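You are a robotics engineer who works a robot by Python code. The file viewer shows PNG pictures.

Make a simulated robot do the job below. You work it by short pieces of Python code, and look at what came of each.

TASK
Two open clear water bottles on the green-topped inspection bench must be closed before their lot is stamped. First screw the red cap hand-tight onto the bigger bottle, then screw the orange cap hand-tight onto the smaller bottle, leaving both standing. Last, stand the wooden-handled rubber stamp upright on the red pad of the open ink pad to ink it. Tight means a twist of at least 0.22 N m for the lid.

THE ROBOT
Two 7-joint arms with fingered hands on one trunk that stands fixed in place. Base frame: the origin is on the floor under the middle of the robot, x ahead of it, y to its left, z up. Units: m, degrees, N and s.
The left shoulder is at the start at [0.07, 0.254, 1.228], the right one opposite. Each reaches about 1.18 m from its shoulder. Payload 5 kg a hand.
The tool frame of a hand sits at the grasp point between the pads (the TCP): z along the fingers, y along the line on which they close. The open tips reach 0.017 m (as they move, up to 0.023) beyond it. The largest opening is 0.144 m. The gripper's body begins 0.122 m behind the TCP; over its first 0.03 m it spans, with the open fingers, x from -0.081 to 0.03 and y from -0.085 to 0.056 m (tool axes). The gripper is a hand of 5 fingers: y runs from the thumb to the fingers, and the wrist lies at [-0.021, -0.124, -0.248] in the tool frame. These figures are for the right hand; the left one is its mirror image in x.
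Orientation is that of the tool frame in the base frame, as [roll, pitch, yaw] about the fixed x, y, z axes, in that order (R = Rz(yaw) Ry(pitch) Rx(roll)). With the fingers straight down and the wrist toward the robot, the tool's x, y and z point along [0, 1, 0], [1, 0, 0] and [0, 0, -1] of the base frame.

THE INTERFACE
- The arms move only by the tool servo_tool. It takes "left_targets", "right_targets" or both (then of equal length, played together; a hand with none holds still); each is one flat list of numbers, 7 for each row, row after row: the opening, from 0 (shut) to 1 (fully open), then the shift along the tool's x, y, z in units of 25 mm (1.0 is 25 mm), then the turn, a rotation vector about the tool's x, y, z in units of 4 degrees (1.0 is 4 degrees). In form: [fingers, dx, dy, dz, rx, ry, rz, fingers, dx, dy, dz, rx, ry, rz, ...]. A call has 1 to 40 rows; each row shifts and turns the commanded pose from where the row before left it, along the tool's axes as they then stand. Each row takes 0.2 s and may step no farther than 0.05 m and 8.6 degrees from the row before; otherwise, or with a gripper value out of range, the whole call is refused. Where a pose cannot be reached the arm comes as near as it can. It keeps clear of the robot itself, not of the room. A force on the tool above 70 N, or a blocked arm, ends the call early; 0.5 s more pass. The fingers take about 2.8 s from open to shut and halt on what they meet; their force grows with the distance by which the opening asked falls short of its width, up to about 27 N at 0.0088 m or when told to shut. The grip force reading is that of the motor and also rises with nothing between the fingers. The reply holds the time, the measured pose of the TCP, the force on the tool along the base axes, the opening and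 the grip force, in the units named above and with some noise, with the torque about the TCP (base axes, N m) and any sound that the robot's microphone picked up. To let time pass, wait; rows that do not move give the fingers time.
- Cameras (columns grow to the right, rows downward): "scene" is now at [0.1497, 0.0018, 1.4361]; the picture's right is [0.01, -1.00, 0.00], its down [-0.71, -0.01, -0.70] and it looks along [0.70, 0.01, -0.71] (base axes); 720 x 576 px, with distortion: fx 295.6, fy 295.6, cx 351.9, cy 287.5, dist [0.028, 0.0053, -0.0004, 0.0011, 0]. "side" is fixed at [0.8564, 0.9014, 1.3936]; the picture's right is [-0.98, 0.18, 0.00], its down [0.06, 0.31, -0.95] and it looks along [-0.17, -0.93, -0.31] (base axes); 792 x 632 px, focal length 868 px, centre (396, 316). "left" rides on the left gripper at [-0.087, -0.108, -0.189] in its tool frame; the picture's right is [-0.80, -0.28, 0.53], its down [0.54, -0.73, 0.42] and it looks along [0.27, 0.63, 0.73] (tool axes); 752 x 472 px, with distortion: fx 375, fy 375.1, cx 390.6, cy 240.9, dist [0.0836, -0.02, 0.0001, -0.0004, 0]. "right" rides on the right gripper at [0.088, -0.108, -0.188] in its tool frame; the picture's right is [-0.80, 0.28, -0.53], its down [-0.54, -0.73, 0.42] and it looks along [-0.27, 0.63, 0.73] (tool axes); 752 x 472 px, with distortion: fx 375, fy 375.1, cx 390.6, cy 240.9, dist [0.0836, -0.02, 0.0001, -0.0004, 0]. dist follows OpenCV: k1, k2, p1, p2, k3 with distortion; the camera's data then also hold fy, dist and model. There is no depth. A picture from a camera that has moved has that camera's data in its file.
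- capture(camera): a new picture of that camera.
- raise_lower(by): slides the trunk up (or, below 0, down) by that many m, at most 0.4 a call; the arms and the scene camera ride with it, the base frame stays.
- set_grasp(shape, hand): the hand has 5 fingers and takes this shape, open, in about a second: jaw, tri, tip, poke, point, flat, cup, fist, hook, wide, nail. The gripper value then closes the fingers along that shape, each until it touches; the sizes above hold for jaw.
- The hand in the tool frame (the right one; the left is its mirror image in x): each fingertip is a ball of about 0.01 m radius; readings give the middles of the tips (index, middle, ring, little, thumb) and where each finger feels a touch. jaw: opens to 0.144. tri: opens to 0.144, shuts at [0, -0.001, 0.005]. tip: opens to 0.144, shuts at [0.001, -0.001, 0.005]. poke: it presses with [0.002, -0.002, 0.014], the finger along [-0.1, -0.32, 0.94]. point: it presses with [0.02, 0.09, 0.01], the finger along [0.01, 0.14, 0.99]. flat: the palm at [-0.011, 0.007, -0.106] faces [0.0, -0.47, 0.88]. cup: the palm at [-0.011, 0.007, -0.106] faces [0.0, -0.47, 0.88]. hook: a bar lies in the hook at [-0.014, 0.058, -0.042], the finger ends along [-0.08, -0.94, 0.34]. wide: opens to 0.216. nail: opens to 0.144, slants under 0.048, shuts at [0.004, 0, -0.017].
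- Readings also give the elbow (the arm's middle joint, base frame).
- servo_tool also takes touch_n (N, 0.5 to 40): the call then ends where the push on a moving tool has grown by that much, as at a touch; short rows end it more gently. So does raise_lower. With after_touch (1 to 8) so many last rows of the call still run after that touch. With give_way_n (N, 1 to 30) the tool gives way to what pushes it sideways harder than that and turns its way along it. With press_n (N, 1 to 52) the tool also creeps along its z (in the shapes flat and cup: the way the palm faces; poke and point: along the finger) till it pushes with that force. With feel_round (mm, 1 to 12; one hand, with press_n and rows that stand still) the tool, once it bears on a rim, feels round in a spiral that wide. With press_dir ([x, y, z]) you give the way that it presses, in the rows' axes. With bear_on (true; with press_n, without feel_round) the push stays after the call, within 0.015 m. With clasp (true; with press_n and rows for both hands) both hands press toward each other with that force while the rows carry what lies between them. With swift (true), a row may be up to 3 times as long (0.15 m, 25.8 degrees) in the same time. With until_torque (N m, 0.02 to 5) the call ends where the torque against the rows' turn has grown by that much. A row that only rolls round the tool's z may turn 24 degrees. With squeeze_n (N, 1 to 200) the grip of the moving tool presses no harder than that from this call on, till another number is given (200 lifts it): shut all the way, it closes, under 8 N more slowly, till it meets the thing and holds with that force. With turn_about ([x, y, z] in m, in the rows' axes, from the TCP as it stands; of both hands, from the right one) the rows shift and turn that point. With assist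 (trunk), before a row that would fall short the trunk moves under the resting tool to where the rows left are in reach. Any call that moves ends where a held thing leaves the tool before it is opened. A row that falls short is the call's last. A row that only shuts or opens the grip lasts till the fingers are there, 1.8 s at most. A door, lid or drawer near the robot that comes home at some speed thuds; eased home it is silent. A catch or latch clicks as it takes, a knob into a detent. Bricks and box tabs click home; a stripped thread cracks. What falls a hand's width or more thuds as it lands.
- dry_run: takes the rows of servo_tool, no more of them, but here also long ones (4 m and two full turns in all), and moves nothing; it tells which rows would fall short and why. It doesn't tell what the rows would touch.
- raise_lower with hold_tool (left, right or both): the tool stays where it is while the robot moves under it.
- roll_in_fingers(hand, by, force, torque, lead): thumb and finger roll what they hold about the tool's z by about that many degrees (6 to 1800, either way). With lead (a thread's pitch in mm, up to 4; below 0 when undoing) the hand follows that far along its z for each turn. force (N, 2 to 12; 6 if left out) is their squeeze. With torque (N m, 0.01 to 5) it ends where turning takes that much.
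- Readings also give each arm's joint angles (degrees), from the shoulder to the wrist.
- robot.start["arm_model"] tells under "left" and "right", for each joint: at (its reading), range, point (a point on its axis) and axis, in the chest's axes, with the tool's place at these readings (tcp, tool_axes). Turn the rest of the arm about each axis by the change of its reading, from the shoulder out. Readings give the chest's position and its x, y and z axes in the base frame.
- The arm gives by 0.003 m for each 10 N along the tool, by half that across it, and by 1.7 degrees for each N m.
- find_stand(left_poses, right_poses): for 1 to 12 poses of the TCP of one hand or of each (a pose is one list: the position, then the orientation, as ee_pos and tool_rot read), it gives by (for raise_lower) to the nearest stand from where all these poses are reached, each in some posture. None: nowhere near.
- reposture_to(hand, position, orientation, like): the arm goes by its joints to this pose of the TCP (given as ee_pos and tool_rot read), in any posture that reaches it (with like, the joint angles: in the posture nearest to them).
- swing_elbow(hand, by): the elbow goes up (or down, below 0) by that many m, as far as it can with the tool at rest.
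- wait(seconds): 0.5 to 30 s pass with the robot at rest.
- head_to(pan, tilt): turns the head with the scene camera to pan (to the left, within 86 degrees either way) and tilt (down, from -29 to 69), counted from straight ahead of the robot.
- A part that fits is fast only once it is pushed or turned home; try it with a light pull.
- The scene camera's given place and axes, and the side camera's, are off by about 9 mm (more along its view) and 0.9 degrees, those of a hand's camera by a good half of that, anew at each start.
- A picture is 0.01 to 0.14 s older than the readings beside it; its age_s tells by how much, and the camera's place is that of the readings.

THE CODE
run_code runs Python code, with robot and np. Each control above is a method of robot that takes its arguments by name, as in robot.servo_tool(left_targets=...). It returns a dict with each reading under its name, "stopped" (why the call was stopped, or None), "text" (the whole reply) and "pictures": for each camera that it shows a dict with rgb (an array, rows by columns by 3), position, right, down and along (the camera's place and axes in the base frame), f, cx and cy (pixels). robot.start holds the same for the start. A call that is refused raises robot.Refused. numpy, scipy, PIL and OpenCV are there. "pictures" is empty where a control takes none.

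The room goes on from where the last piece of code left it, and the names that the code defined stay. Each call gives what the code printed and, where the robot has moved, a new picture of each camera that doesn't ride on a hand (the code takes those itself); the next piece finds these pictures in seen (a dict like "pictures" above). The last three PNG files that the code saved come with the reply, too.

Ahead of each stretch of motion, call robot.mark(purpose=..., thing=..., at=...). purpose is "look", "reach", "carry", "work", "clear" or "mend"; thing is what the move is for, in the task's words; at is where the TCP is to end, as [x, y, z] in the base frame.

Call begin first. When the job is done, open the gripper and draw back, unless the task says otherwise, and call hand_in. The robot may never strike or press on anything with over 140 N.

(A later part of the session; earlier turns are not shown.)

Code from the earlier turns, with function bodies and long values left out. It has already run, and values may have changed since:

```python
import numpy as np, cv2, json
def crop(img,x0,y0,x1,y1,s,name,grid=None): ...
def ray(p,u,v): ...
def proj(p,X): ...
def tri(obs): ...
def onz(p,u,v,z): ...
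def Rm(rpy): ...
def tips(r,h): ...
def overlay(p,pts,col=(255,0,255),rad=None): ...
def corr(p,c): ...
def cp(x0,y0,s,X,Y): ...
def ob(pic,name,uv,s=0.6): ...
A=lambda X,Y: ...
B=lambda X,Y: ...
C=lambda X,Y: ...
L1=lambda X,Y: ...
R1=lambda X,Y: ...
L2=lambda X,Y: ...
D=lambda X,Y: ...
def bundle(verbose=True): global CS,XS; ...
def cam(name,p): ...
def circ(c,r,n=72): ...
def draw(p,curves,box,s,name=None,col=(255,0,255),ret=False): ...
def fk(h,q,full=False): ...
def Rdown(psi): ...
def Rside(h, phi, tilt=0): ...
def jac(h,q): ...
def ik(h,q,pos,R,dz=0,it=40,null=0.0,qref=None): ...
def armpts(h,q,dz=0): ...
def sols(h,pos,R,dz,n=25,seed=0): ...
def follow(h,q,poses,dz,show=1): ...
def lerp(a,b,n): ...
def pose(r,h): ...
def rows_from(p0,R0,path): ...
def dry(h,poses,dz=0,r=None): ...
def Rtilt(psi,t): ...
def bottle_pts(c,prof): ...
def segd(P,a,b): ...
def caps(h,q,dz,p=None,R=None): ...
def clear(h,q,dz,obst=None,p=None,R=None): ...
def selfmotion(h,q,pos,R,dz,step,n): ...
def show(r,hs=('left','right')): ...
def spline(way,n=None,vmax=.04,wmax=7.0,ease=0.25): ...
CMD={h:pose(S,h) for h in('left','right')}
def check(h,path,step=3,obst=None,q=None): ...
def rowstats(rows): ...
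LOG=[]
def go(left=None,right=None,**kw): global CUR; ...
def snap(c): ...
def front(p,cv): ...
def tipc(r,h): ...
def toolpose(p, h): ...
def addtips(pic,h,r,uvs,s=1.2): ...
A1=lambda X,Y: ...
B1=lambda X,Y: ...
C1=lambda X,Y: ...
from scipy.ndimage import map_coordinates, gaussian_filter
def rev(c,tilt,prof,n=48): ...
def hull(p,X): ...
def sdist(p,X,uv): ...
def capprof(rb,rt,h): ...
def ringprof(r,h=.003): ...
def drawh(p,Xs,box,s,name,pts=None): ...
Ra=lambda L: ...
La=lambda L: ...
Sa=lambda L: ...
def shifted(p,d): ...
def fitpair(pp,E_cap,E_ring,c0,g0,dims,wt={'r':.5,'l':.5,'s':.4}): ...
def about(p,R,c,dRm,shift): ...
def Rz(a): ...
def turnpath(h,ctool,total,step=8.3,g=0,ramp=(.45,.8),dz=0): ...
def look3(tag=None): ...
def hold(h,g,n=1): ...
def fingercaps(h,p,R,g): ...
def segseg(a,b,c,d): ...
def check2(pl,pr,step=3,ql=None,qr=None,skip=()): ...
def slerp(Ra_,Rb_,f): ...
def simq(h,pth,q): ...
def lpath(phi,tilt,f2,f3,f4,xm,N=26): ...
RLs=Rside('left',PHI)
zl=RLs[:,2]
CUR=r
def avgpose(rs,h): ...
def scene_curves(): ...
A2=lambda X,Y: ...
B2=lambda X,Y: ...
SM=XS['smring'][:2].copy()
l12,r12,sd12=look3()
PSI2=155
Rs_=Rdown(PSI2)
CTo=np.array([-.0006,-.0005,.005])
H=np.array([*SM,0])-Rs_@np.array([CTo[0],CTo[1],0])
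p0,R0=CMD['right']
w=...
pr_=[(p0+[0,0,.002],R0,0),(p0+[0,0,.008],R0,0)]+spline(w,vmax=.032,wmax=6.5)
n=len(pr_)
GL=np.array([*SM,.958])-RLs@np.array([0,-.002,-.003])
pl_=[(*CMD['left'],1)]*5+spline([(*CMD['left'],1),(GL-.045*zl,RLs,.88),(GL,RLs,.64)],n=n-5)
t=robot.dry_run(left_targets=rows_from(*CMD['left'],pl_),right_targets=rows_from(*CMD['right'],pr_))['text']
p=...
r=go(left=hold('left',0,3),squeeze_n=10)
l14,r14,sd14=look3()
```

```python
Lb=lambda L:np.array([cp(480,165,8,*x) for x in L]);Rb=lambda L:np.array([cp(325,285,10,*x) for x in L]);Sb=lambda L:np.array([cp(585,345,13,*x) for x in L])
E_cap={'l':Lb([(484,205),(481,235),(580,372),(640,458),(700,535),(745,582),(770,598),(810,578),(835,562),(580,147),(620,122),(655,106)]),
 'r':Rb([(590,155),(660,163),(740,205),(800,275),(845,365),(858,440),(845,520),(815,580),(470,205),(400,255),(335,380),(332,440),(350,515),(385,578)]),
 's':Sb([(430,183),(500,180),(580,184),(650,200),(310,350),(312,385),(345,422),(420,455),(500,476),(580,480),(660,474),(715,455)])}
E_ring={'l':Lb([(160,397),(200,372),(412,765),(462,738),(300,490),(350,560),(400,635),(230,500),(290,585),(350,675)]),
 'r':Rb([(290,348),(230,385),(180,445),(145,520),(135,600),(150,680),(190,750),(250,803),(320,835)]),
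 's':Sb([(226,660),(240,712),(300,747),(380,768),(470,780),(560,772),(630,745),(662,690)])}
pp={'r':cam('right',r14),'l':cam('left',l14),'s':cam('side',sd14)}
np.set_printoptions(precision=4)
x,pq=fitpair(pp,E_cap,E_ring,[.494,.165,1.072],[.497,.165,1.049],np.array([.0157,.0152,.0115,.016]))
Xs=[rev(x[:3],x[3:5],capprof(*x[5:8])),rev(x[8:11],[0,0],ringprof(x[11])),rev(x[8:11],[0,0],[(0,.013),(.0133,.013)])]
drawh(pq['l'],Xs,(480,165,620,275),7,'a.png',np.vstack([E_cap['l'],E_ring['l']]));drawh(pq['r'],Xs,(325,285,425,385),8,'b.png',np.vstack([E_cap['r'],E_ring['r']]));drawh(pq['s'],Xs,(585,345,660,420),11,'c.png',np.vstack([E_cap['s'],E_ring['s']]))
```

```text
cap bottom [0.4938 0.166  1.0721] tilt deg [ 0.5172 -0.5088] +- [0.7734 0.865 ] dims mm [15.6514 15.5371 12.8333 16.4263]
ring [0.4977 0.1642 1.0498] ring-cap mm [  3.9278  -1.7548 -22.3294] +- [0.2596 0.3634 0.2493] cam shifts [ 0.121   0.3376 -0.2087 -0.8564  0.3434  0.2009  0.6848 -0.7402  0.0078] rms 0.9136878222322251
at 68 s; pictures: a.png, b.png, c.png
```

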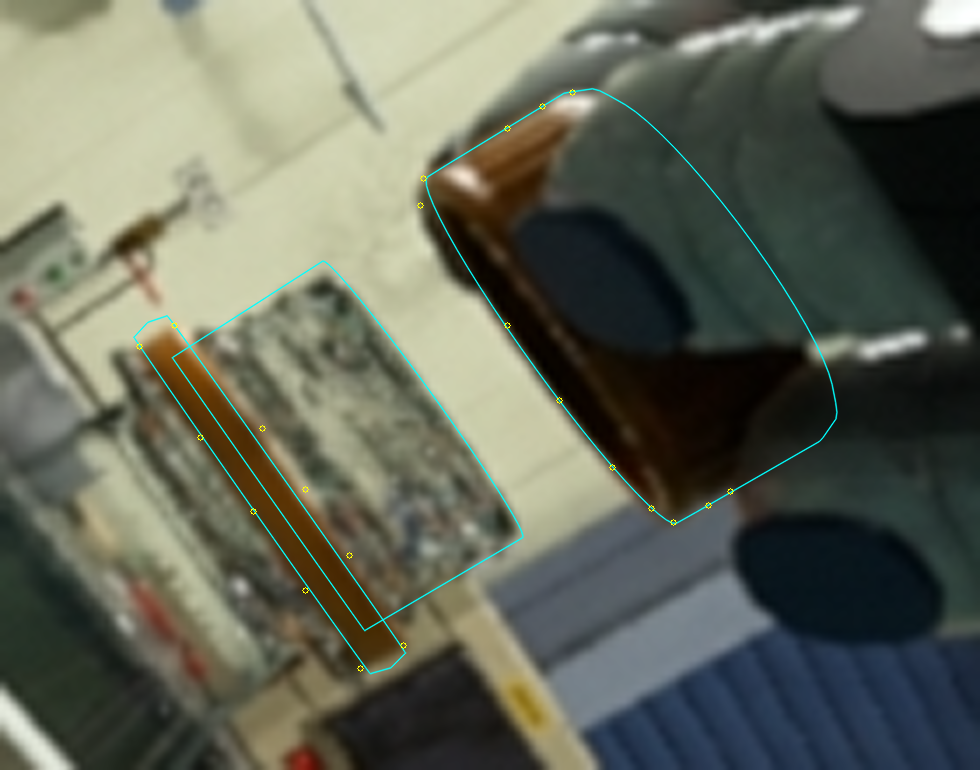

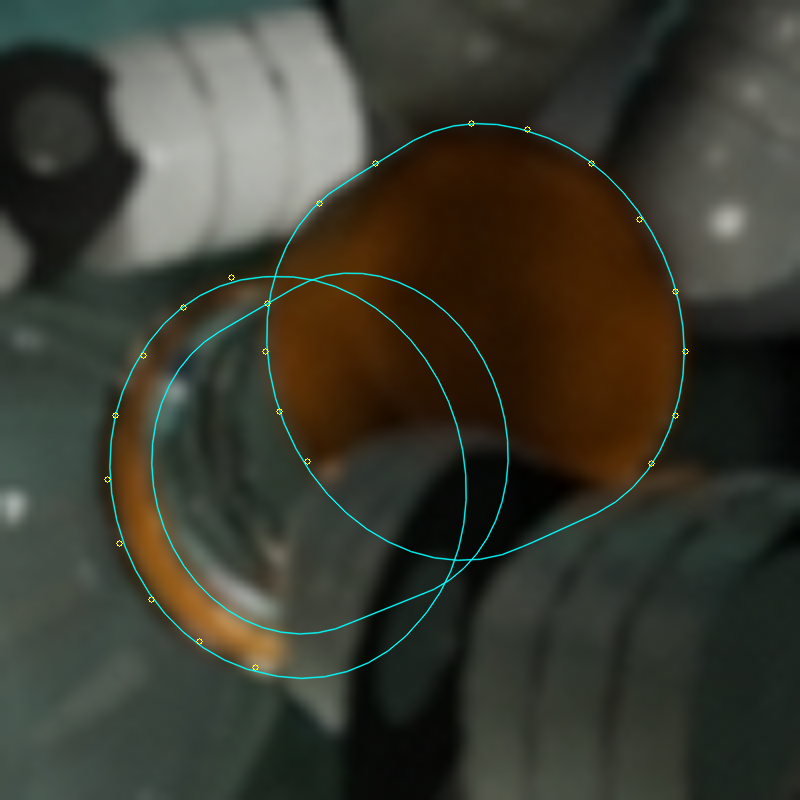

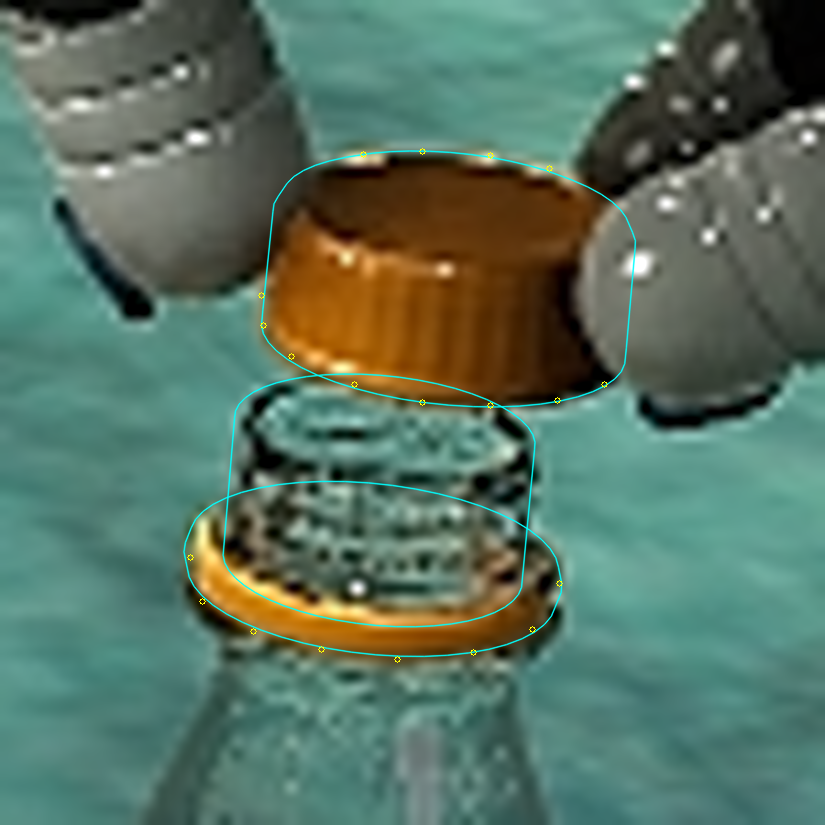

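```python
p0,R0=CMD['right'];m0=np.mean([LOG[-1]['right_ee_pos'],LOG[-2]['right_ee_pos']],0)
sh=np.array([.0040,-.0018,0])
pth=[(p0+sh*f+[0,0,dz],R0,0) for f,dz in[(.5,-.0015),(1,-.0035),(1,-.006)]+[(1,-z) for z in np.arange(.008,.0235,.002)]]
robot.mark(purpose='carry',thing='orange cap',at=[float(v) for v in pth[-1][0]])
r=go(right=pth,touch_n=2.5);show(r);print('moved',(np.array(r['right_ee_pos'])-m0)*1000)
l15,r15,sd15=look3()
crop(l15['rgb'],470,175,610,285,7,'a.png',10)
crop(r15['rgb'],325,285,425,385,8,'b.png',10)
crop(sd15['rgb'],580,350,655,425,11,'c.png',10)
```

```text
right meas-cmd mm [-0.8392  0.0921 11.3   ] deg [ 0.3621 -0.17   -0.3   ]
t 69.6 stopped stopped in row 7 (right hand): the force on the tool changed by as much as was asked; the commanded pose now lies on the row's line, as far along as the tool got chest [0.006, 0.0026, 1.4482]
   left_ee_pos [0.5004, 0.1637, 0.9572]
   left_tool_rot [158.0, 89.9, 78.0]
   left_ft_force [-1.3, 0.8, 0.2]
   left_moment [0.03, -0.04, 0.01]
   left_gripper_width 0.0542
   left_finger_force 10.0
   left_shape jaw
   left_fingertips [[-0.0087, 0.0349, 0.0061], [0.0166, 0.0361, 0.0046], [0.0386, 0.0358, 0.001], [0.0604, 0.0325, -0.0169], [-0.0001, -0.0432, 0.0038]]
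   left_touch [[-0.0076, 0.0286, 0.0061], [0.0155, 0.0275, 0.005], [0.0394, 0.0274, -0.0002], None, [-0.0001, -0.0345, 0.0041]]
   left_joint angles [-25.5, 27.7, -5.5, 107.9, 131.8, -31.9, -22.7]
   left_elbow [-0.0777, 0.4674, 1.057]
   right_ee_pos [0.4993, 0.1632, 1.0793]
   right_tool_rot [180.0, 0.4, -115.3]
   right_ft_force [-1.0, 0.1, 1.0]
   right_moment [0.0, 0.03, 0.01]
   right_gripper_width 0.0249
   right_finger_force 8.9
   right_shape tri
   right_fingertips [[0.0124, 0.0189, 0.0049], [-0.0115, 0.0199, 0.0051], [-0.036, -0.0074, -0.0929], [-0.0538, -0.0082, -0.1004], [0.0007, -0.0237, 0.0042]]
   right_touch [[0.0079, 0.0134, 0.0053], [-0.0083, 0.0134, 0.005], None, None, [0.0012, -0.0159, 0.0043]]
   right_joint angles [70.8, 9.2, -81.6, 92.4, 106.5, -84.6, -73.9]
   right_elbow [0.5133, -0.2934, 1.2974]
   right joints allow a turn about the tool's z of [210.0, -120.0]
  * stopped in row 7 (right hand) the force on the tool changed by as much as was asked; the commanded pose now lies on the row's line, as far along as the tool got
moved [ 6.15 -2.75 -9.9 ]
at 70 s; pictures: scene, side, a.png, b.png, c.png
```

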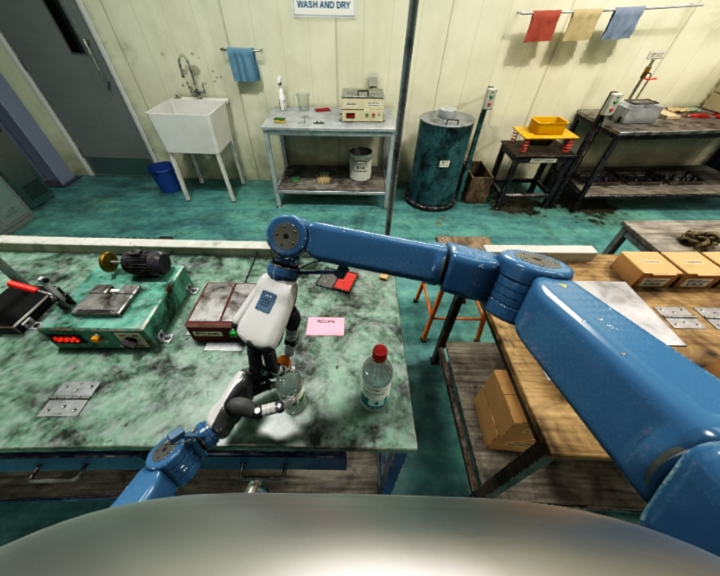

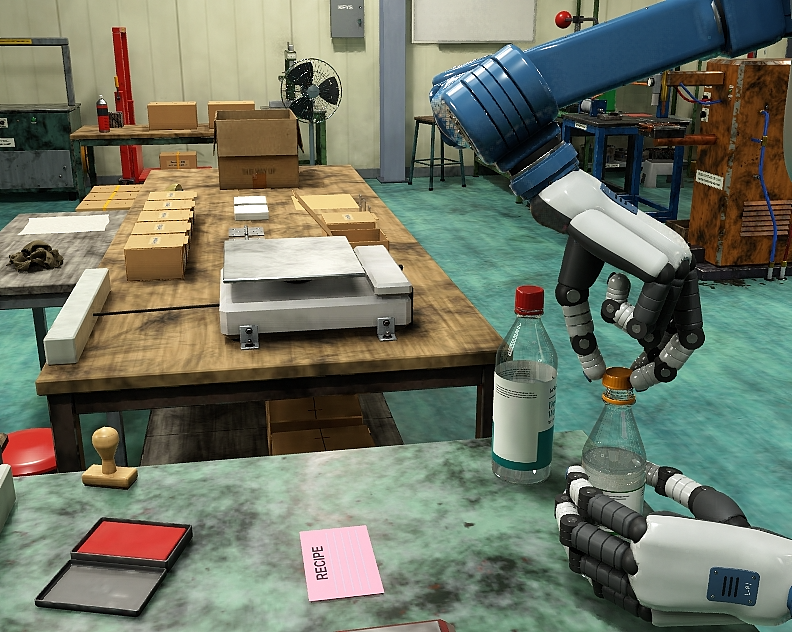

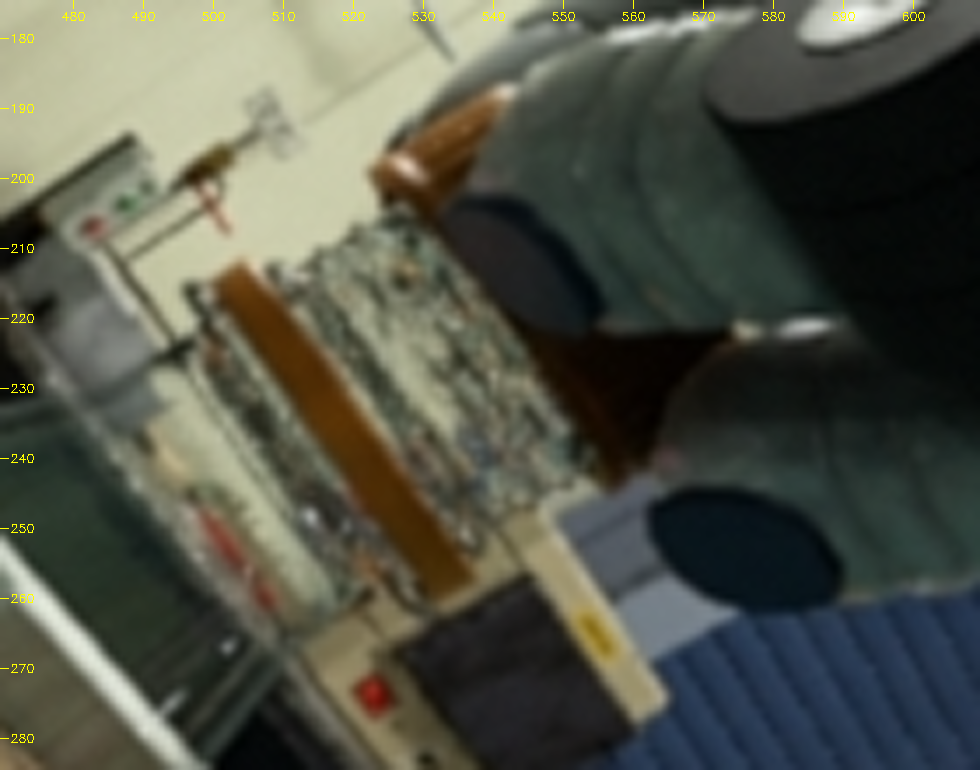

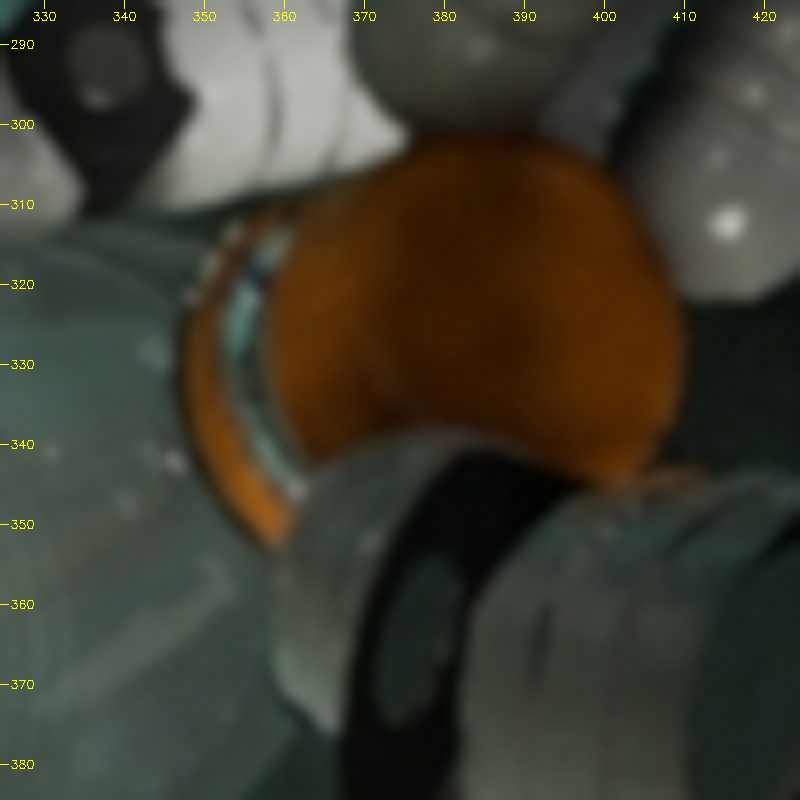

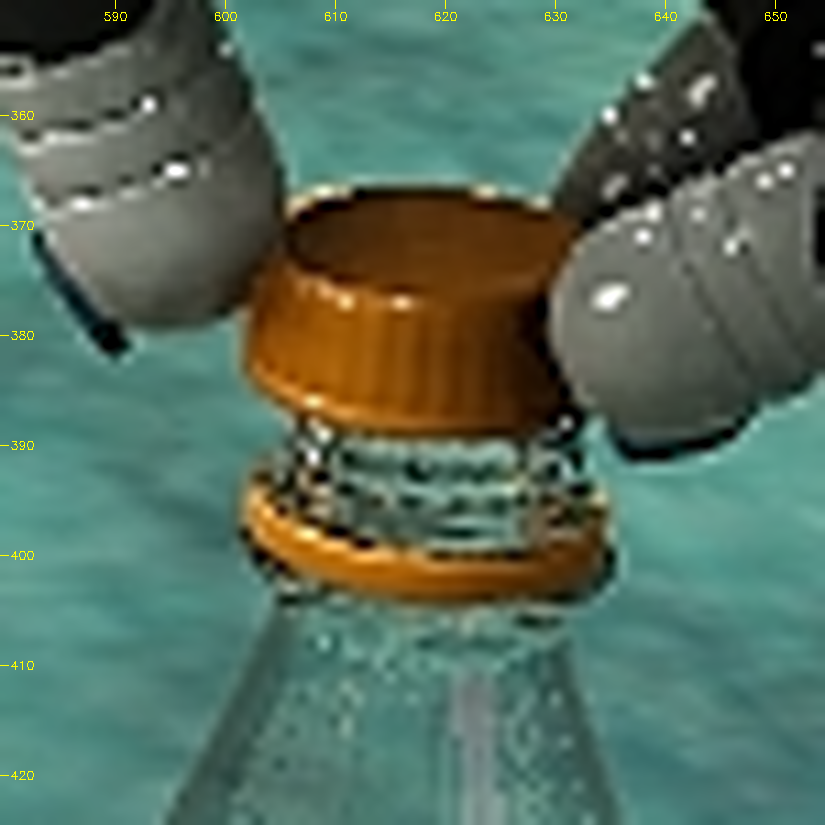

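```python
Lc=lambda L:np.array([cp(470,175,7,*x) for x in L]);Rc_=lambda L:np.array([cp(325,285,8,*x) for x in L]);Sc=lambda L:np.array([cp(580,350,11,*x) for x in L])
xa=x.copy()
E_cap={'l':Lc([(370,168),(376,190),(400,155),(460,115),(505,84),(610,491),(635,479),(650,472)]),
 'r':Rc_([(475,128),(530,133),(595,168),(640,222),(677,295),(688,355),(677,418),(653,466),(378,163),(320,200),(270,305),(268,355),(283,415),(308,462)]),
 's':Sc([(330,189),(390,186),(480,189),(540,202),(241,335),(245,368),(275,398),(330,424),(400,437),(470,438),(540,430)])}
E_ring={'l':Lc([(213,283),(243,261),(433,605),(476,580),(330,365),(375,427),(420,492),(272,372),(325,447),(377,525)]),
 'r':Rc_([(258,215),(215,270),(188,335),(185,400),(205,465),(240,520),(272,550)]),
 's':Sc([(244,505),(256,548),(307,578),(375,596),(450,604),(527,598),(586,576),(611,530)])}
pp={'r':cam('right',r15),'l':cam('left',l15),'s':cam('side',sd15)}
x,pq=fitpair(pp,E_cap,E_ring,[.499,.164,1.063],[.4977,.1642,1.05],xa[[5,6,7,11]])
print('cap moved',(x[:3]-xa[:3])*1000,'ring moved',(x[8:11]-xa[8:11])*1000)
Xs=[rev(x[:3],x[3:5],capprof(*x[5:8])),rev(x[8:11],[0,0],ringprof(x[11])),rev(x[8:11],[0,0],[(0,.013),(.0127,.013)])]
drawh(pq['l'],Xs,(470,175,610,285),7,'a.png',np.vstack([E_cap['l'],E_ring['l']]));drawh(pq['s'],Xs,(580,350,655,425),11,'c.png',np.vstack([E_cap['s'],E_ring['s']]))
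```

```text
cap bottom [0.499  0.1638 1.0632] tilt deg [0.0037 0.1469] +- [1.2452 1.4353] dims mm [15.2769 15.4665 12.9983 16.3793]
ring [0.4977 0.1649 1.05  ] ring-cap mm [ -1.3217   1.05   -13.2335] +- [0.3007 0.3795 0.4231] cam shifts [-0.0603 -0.1535 -0.7406 -0.1865  0.4468  0.4918  0.2254 -0.244   0.2317] rms 0.7468332832806661
cap moved [ 5.2088 -2.1303 -8.8821] ring moved [-0.0407  0.6746  0.2138]
at 70 s; pictures: a.png, c.png
```

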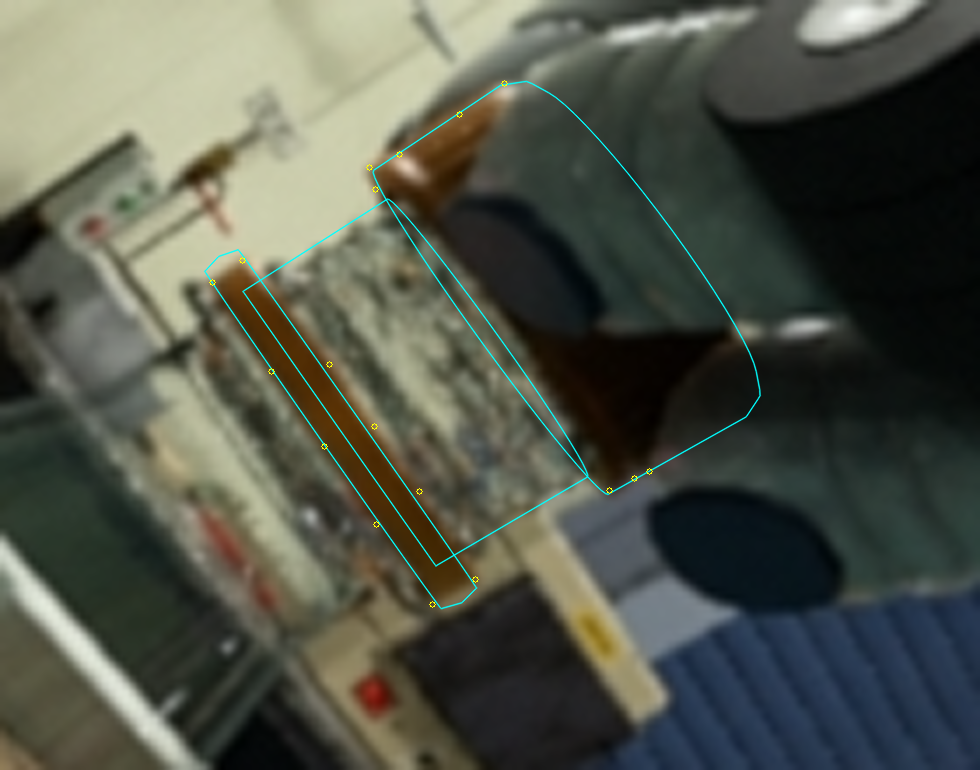

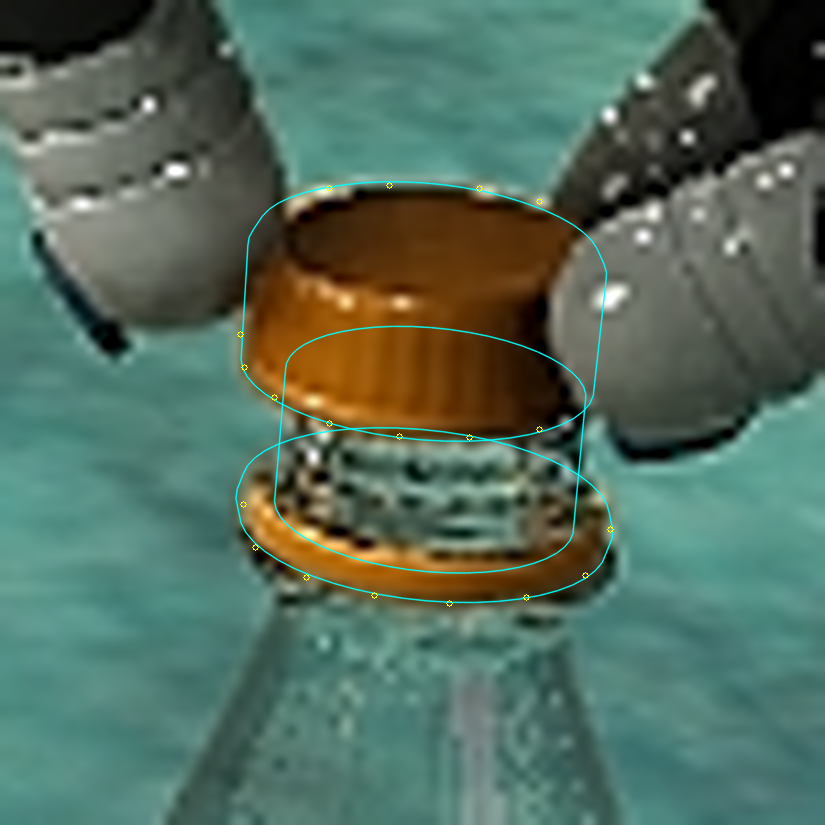

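```python
p0,R0=CMD['right'];m0=np.array(CUR['right_ee_pos'])
sh=np.array([-.0015,.0009,0])
pth=[(p0+sh*f,R0,0) for f in(.3,.6,.85,1)]+[(p0+sh,R0,0)]*9
robot.mark(purpose='carry',thing='orange cap',at=[float(v) for v in p0+sh+[0,0,-.008]])
r=go(right=pth,press_n=2.5);show(r);print('moved',(np.array(r['right_ee_pos'])-m0)*1000)
l16,r16,sd16=look3()
crop(l16['rgb'],470,175,610,285,7,'a.png',10)
crop(r16['rgb'],325,285,425,385,8,'b.png',10)
crop(sd16['rgb'],580,350,655,425,11,'c.png',10)
```

```text
right meas-cmd mm [-1.9 -1.1 -0.4] deg [0. 0. 0.]
t 72.4 stopped None chest [0.0058, 0.0025, 1.4482]
   left_ee_pos [0.5002, 0.1638, 0.9571]
   left_tool_rot [53.0, 90.0, -27.1]
   left_ft_force [-1.1, -0.4, -0.9]
   left_mean force [-1.36, 0.28, 0.01]
   left_moment [-0.03, -0.04, 0.01]
   left_gripper_width 0.0542
   left_finger_force 10.5
   left_shape jaw
   left_fingertips [[-0.0087, 0.0349, 0.0061], [0.0166, 0.0361, 0.0046], [0.0377, 0.0353, -0.0006], [0.0604, 0.0325, -0.0169], [-0.0001, -0.0432, 0.0038]]
   left_touch [[-0.008, 0.0273, 0.0055], [0.0159, 0.0276, 0.0045], [0.0373, 0.0268, 0.0001], None, [0.0, -0.0339, 0.0039]]
   left_joint angles [-25.5, 27.6, -5.5, 107.9, 131.9, -32.0, -22.8]
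   left_elbow [-0.0793, 0.4667, 1.0576]
   right_ee_pos [0.4959, 0.163, 1.0789]
   right_tool_rot [180.0, 0.4, -115.3]
   right_ft_force [0.5, -1.0, 2.8]
   right_mean force [0.22, -0.28, 2.7]
   right_moment [0.03, 0.06, 0.02]
   right_gripper_width 0.0241
   right_finger_force 8.8
   right_shape tri
   right_fingertips [[0.0117, 0.0184, 0.0053], [-0.0115, 0.0199, 0.0051], [-0.036, -0.0074, -0.0929], [-0.0538, -0.0082, -0.1004], [-0.0001, -0.0236, 0.0044]]
   right_touch [[0.0064, 0.0132, 0.0058], [-0.0076, 0.0128, 0.0047], None, None, [0.0002, -0.016, 0.0036]]
   right_joint angles [70.7, 9.2, -81.7, 92.6, 106.4, -84.6, -73.8]
   right_elbow [0.5133, -0.2934, 1.2974]
   right joints allow a turn about the tool's z of [210.0, -120.0]
moved [-3.4 -0.2 -0.4]
at 72 s; pictures: scene, side, a.png, b.png, c.png
```

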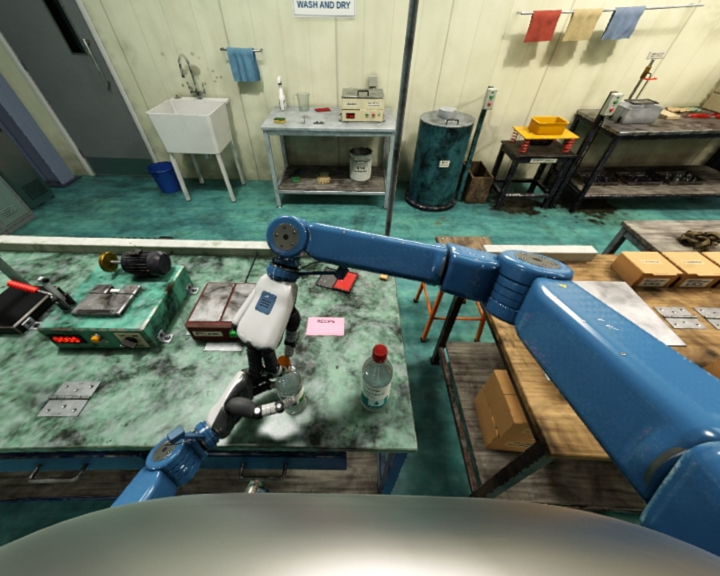

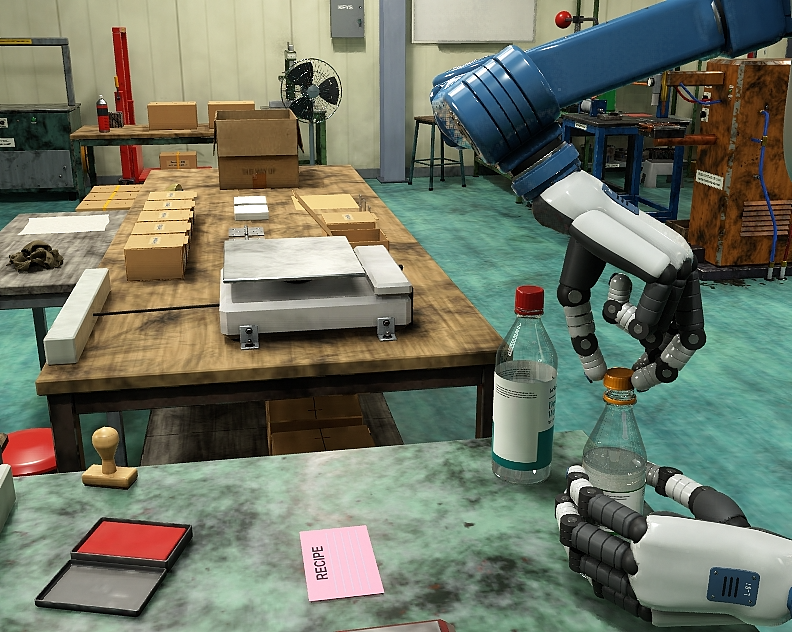

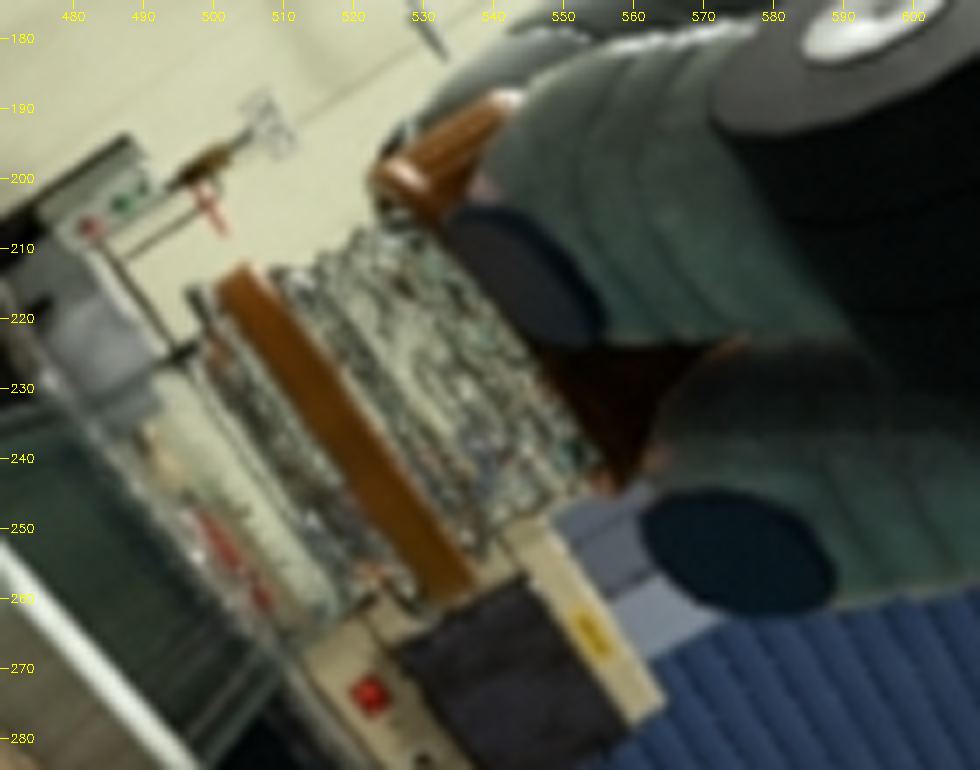

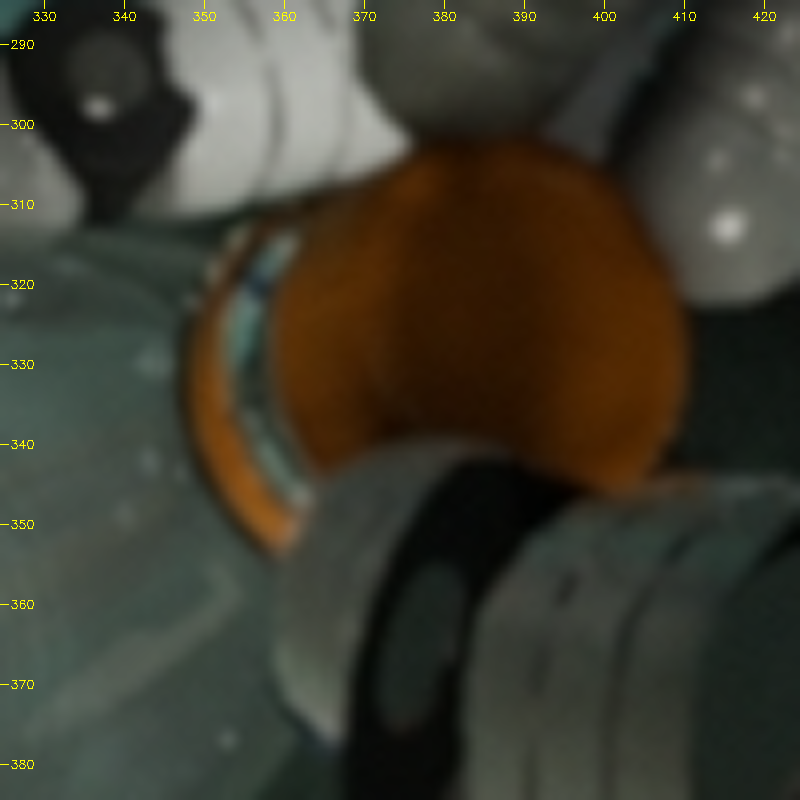

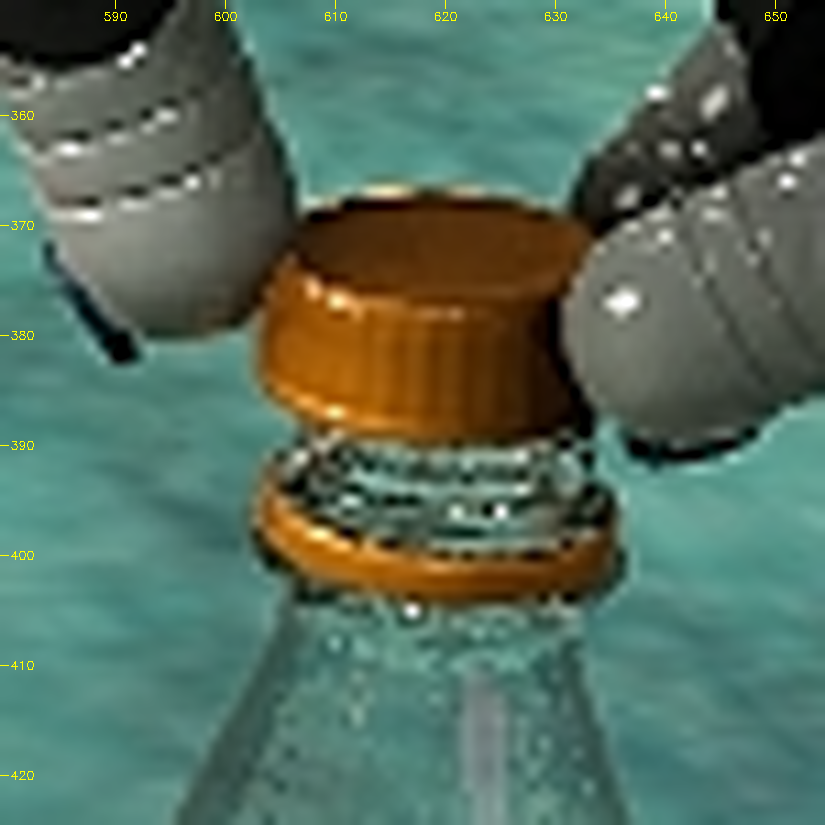

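```python
p0,R0=CMD['right'];m0=np.array(CUR['right_ee_pos'])
robot.mark(purpose='mend',thing='orange cap',at=[float(v) for v in p0+[0,0,.0022]])
r=go(right=[(p0+[0,0,.0012],R0,0),(p0+[0,0,.0024],R0,0)]);show(r);print('moved',(np.array(r['right_ee_pos'])-m0)*1000)
l17,r17,sd17=look3()
crop(l17['rgb'],470,175,610,285,7,'a.png',10)
crop(r17['rgb'],325,285,425,385,8,'b.png',10)
crop(sd17['rgb'],580,350,655,425,11,'c.png',10)
```

```text
right meas-cmd mm [ 1.4  0.5 -1.6] deg [0. 0. 0.]
t 73.0 stopped None chest [0.0061, 0.0026, 1.4481]
   left_ee_pos [0.5004, 0.1637, 0.9571]
   left_tool_rot [53.0, 90.0, -27.1]
   left_ft_force [0.2, 0.4, -0.1]
   left_moment [-0.02, -0.03, 0.03]
   left_gripper_width 0.0542
   left_finger_force 10.2
   left_shape jaw
   left_fingertips [[-0.0087, 0.0349, 0.0061], [0.0166, 0.0361, 0.0046], [0.0377, 0.0353, -0.0006], [0.0604, 0.0325, -0.0169], [-0.0001, -0.0432, 0.0038]]
   left_touch [[-0.0077, 0.0266, 0.0058], [0.0164, 0.0264, 0.005], [0.038, 0.0271, -0.0006], None, [-0.0002, -0.0338, 0.0032]]
   left_joint angles [-25.5, 27.6, -5.5, 107.9, 131.9, -32.0, -22.7]
   left_elbow [-0.0793, 0.4667, 1.0576]
   right_ee_pos [0.4973, 0.1635, 1.0797]
   right_tool_rot [180.0, 0.4, -115.3]
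   right_ft_force [0.8, 0.1, -0.4]
   right_moment [-0.01, 0.0, 0.01]
   right_gripper_width 0.024
   right_finger_force 9.2
   right_shape tri
   right_fingertips [[0.0117, 0.0184, 0.0053], [-0.0115, 0.0199, 0.0051], [-0.036, -0.0074, -0.0929], [-0.0538, -0.0082, -0.1004], [-0.0001, -0.0236, 0.0044]]
   right_touch [[0.0075, 0.0135, 0.0055], [-0.0076, 0.0129, 0.0058], None, None, [0.0005, -0.0158, 0.005]]
   right_joint angles [70.8, 9.2, -81.6, 92.6, 106.4, -84.6, -73.7]
   right_elbow [0.5133, -0.2934, 1.2974]
   right joints allow a turn about the tool's z of [210.0, -120.0]
moved [1.4 0.5 0.8]
at 73 s; pictures: scene, side, a.png, b.png, c.png
```

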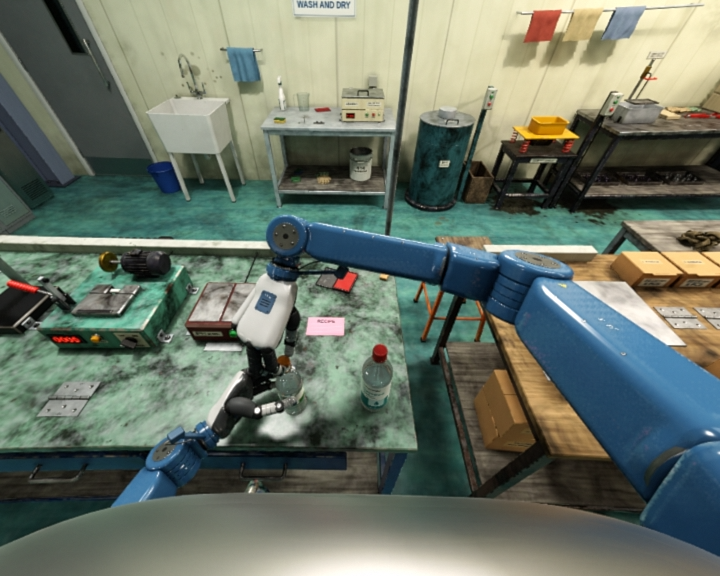

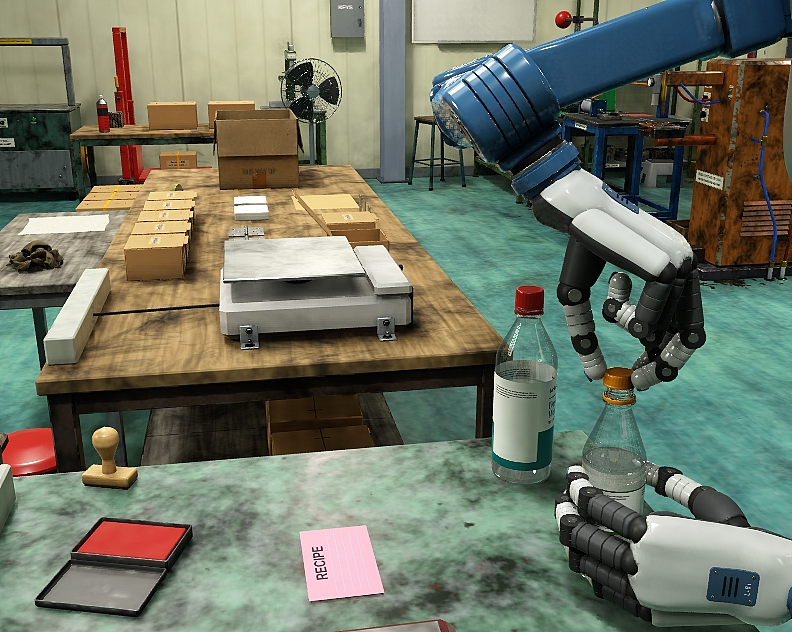

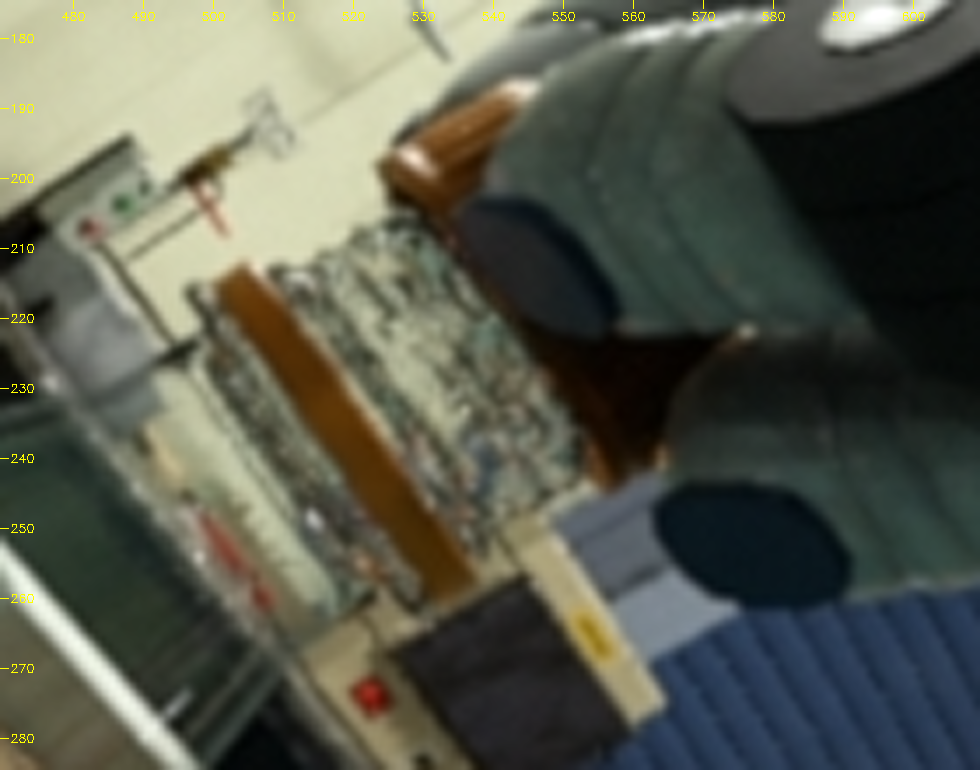

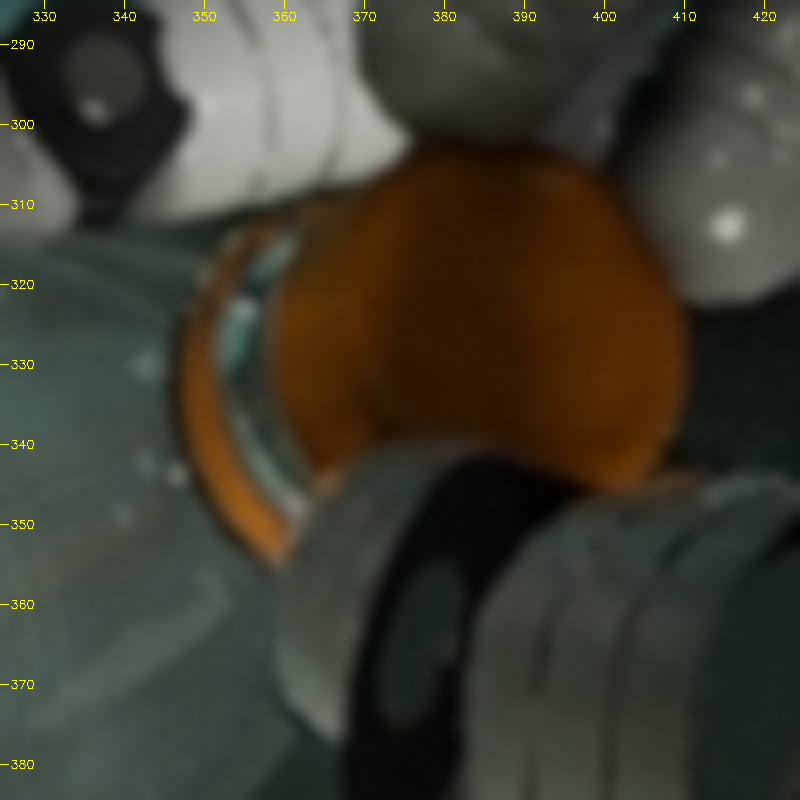

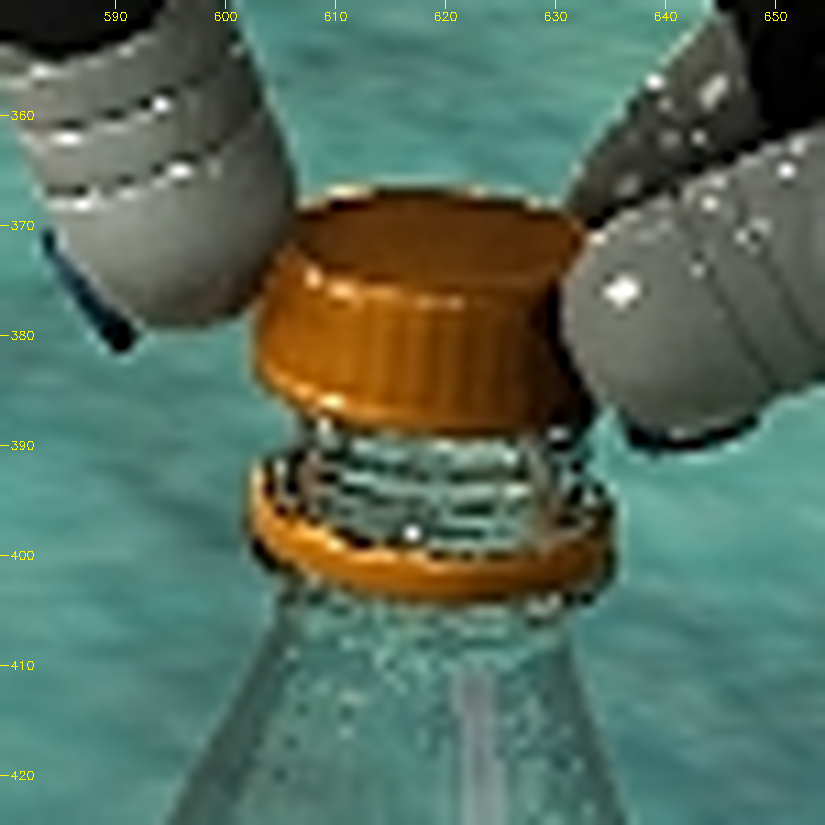

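```python
def snap_edges(p,X,uv,rng=2.0):
    # move each point along the outline's normal to the strongest colour edge
    im=p['rgb'].astype(float)**.7;E=hull(p,X)[1];out=[]
    for q in uv:
        d=E[:,:2]@q+E[:,2];n=E[d.argmax(),:2];tv=np.array([-n[1],n[0]]);s=np.arange(-rng-.6,rng+.61,.1)
        prof=np.mean([[map_coordinates(im[...,c],[(q[1]+o*tv[1]+s*n[1]),(q[0]+o*tv[0]+s*n[0])],order=3) for c in range(3)] for o in(-.8,0,.8)],0)
        g=np.linalg.norm(prof[:,12:]-prof[:,:-12],axis=0);out.append(q+s[6:-6][g.argmax()]*n)
    return np.array(out)
E_cap={'l':Lc([(381,163),(410,146),(460,115),(500,88),(612,492),(635,479),(652,470)]),
 'r':Rc_([(595,175),(640,226),(688,320),(690,360),(680,420),(655,468),(378,165),(270,305),(268,355),(283,415),(306,460)]),
 's':Sc([(400,185),(480,189),(540,202),(252,335),(255,365),(285,396),(340,421),(410,434),(480,436),(545,428),(590,412)])}
E_ring={'l':Lc([(216,286),(232,268),(447,598),(476,583),(330,362),(375,425),(420,492),(272,372),(325,447),(377,525)]),
 'r':Rc_([(255,222),(212,275),(183,340),(180,400),(200,468),(235,522),(270,560)]),
 's':Sc([(249,490),(249,515),(307,578),(375,596),(450,604),(527,598),(586,576),(617,520),(617,545)])}
pp={'r':cam('right',r17),'l':cam('left',l17),'s':cam('side',sd17)}
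x,pq=fitpair(pp,E_cap,E_ring,[.499,.164,1.063],[.4977,.1642,1.05],np.array([.0156,.0152,.0128,.0163]))
Xc=rev(x[:3],x[3:5],capprof(*x[5:8]));Xr=rev(x[8:11],[0,0],ringprof(x[11]))
E2c={k:snap_edges(pq[k],Xc,E_cap[k],1.0) for k in pq};E2r={k:snap_edges(pq[k],Xr,E_ring[k],1.0) for k in pq}
x,pq=fitpair(pp,E2c,E2r,x[:3],x[8:11],np.array([.0156,.0152,.0128,.0163]))
Xs=[rev(x[:3],x[3:5],capprof(*x[5:8])),rev(x[8:11],[0,0],ringprof(x[11])),rev(x[8:11],[0,0],[(0,.0125),(.0127,.0125)])]
drawh(pq['l'],Xs,(490,180,580,270),11,'a.png',np.vstack([E2c['l'],E2r['l']]));drawh(pq['r'],Xs,(335,290,420,370),11,'b.png',np.vstack([E2c['r'],E2r['r']]));drawh(pq['s'],Xs,(595,360,645,410),18,'c.png',np.vstack([E2c['s'],E2r['s']]))
```

```text
cap bottom [0.4992 0.1642 1.0638] tilt deg [ 0.2842 -0.171 ] +- [1.2677 1.348 ] dims mm [15.3081 15.6076 12.8165 16.1213]
ring [0.4977 0.1645 1.05  ] ring-cap mm [ -1.4778   0.3567 -13.8269] +- [0.3189 0.3631 0.279 ] cam shifts [-0.5114 -0.2137 -0.8764 -0.3041  1.056   0.408   0.9215 -0.7406  0.3668] rms 0.8128888511029826
cap bottom [0.4988 0.1655 1.0633] tilt deg [ 1.7197 -0.3976] +- [1.32  1.442] dims mm [15.4003 15.3455 13.0183 15.8763]
ring [0.4973 0.1651 1.0494] ring-cap mm [ -1.5088  -0.4438 -13.9079] +- [0.311  0.3419 0.3485] cam shifts [-0.5567 -0.2741  0.0125  0.0931  0.8814 -0.0864  0.4477 -0.5188  0.0738] rms 0.814114412520118
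at 73 s; pictures: a.png, b.png, c.png
```

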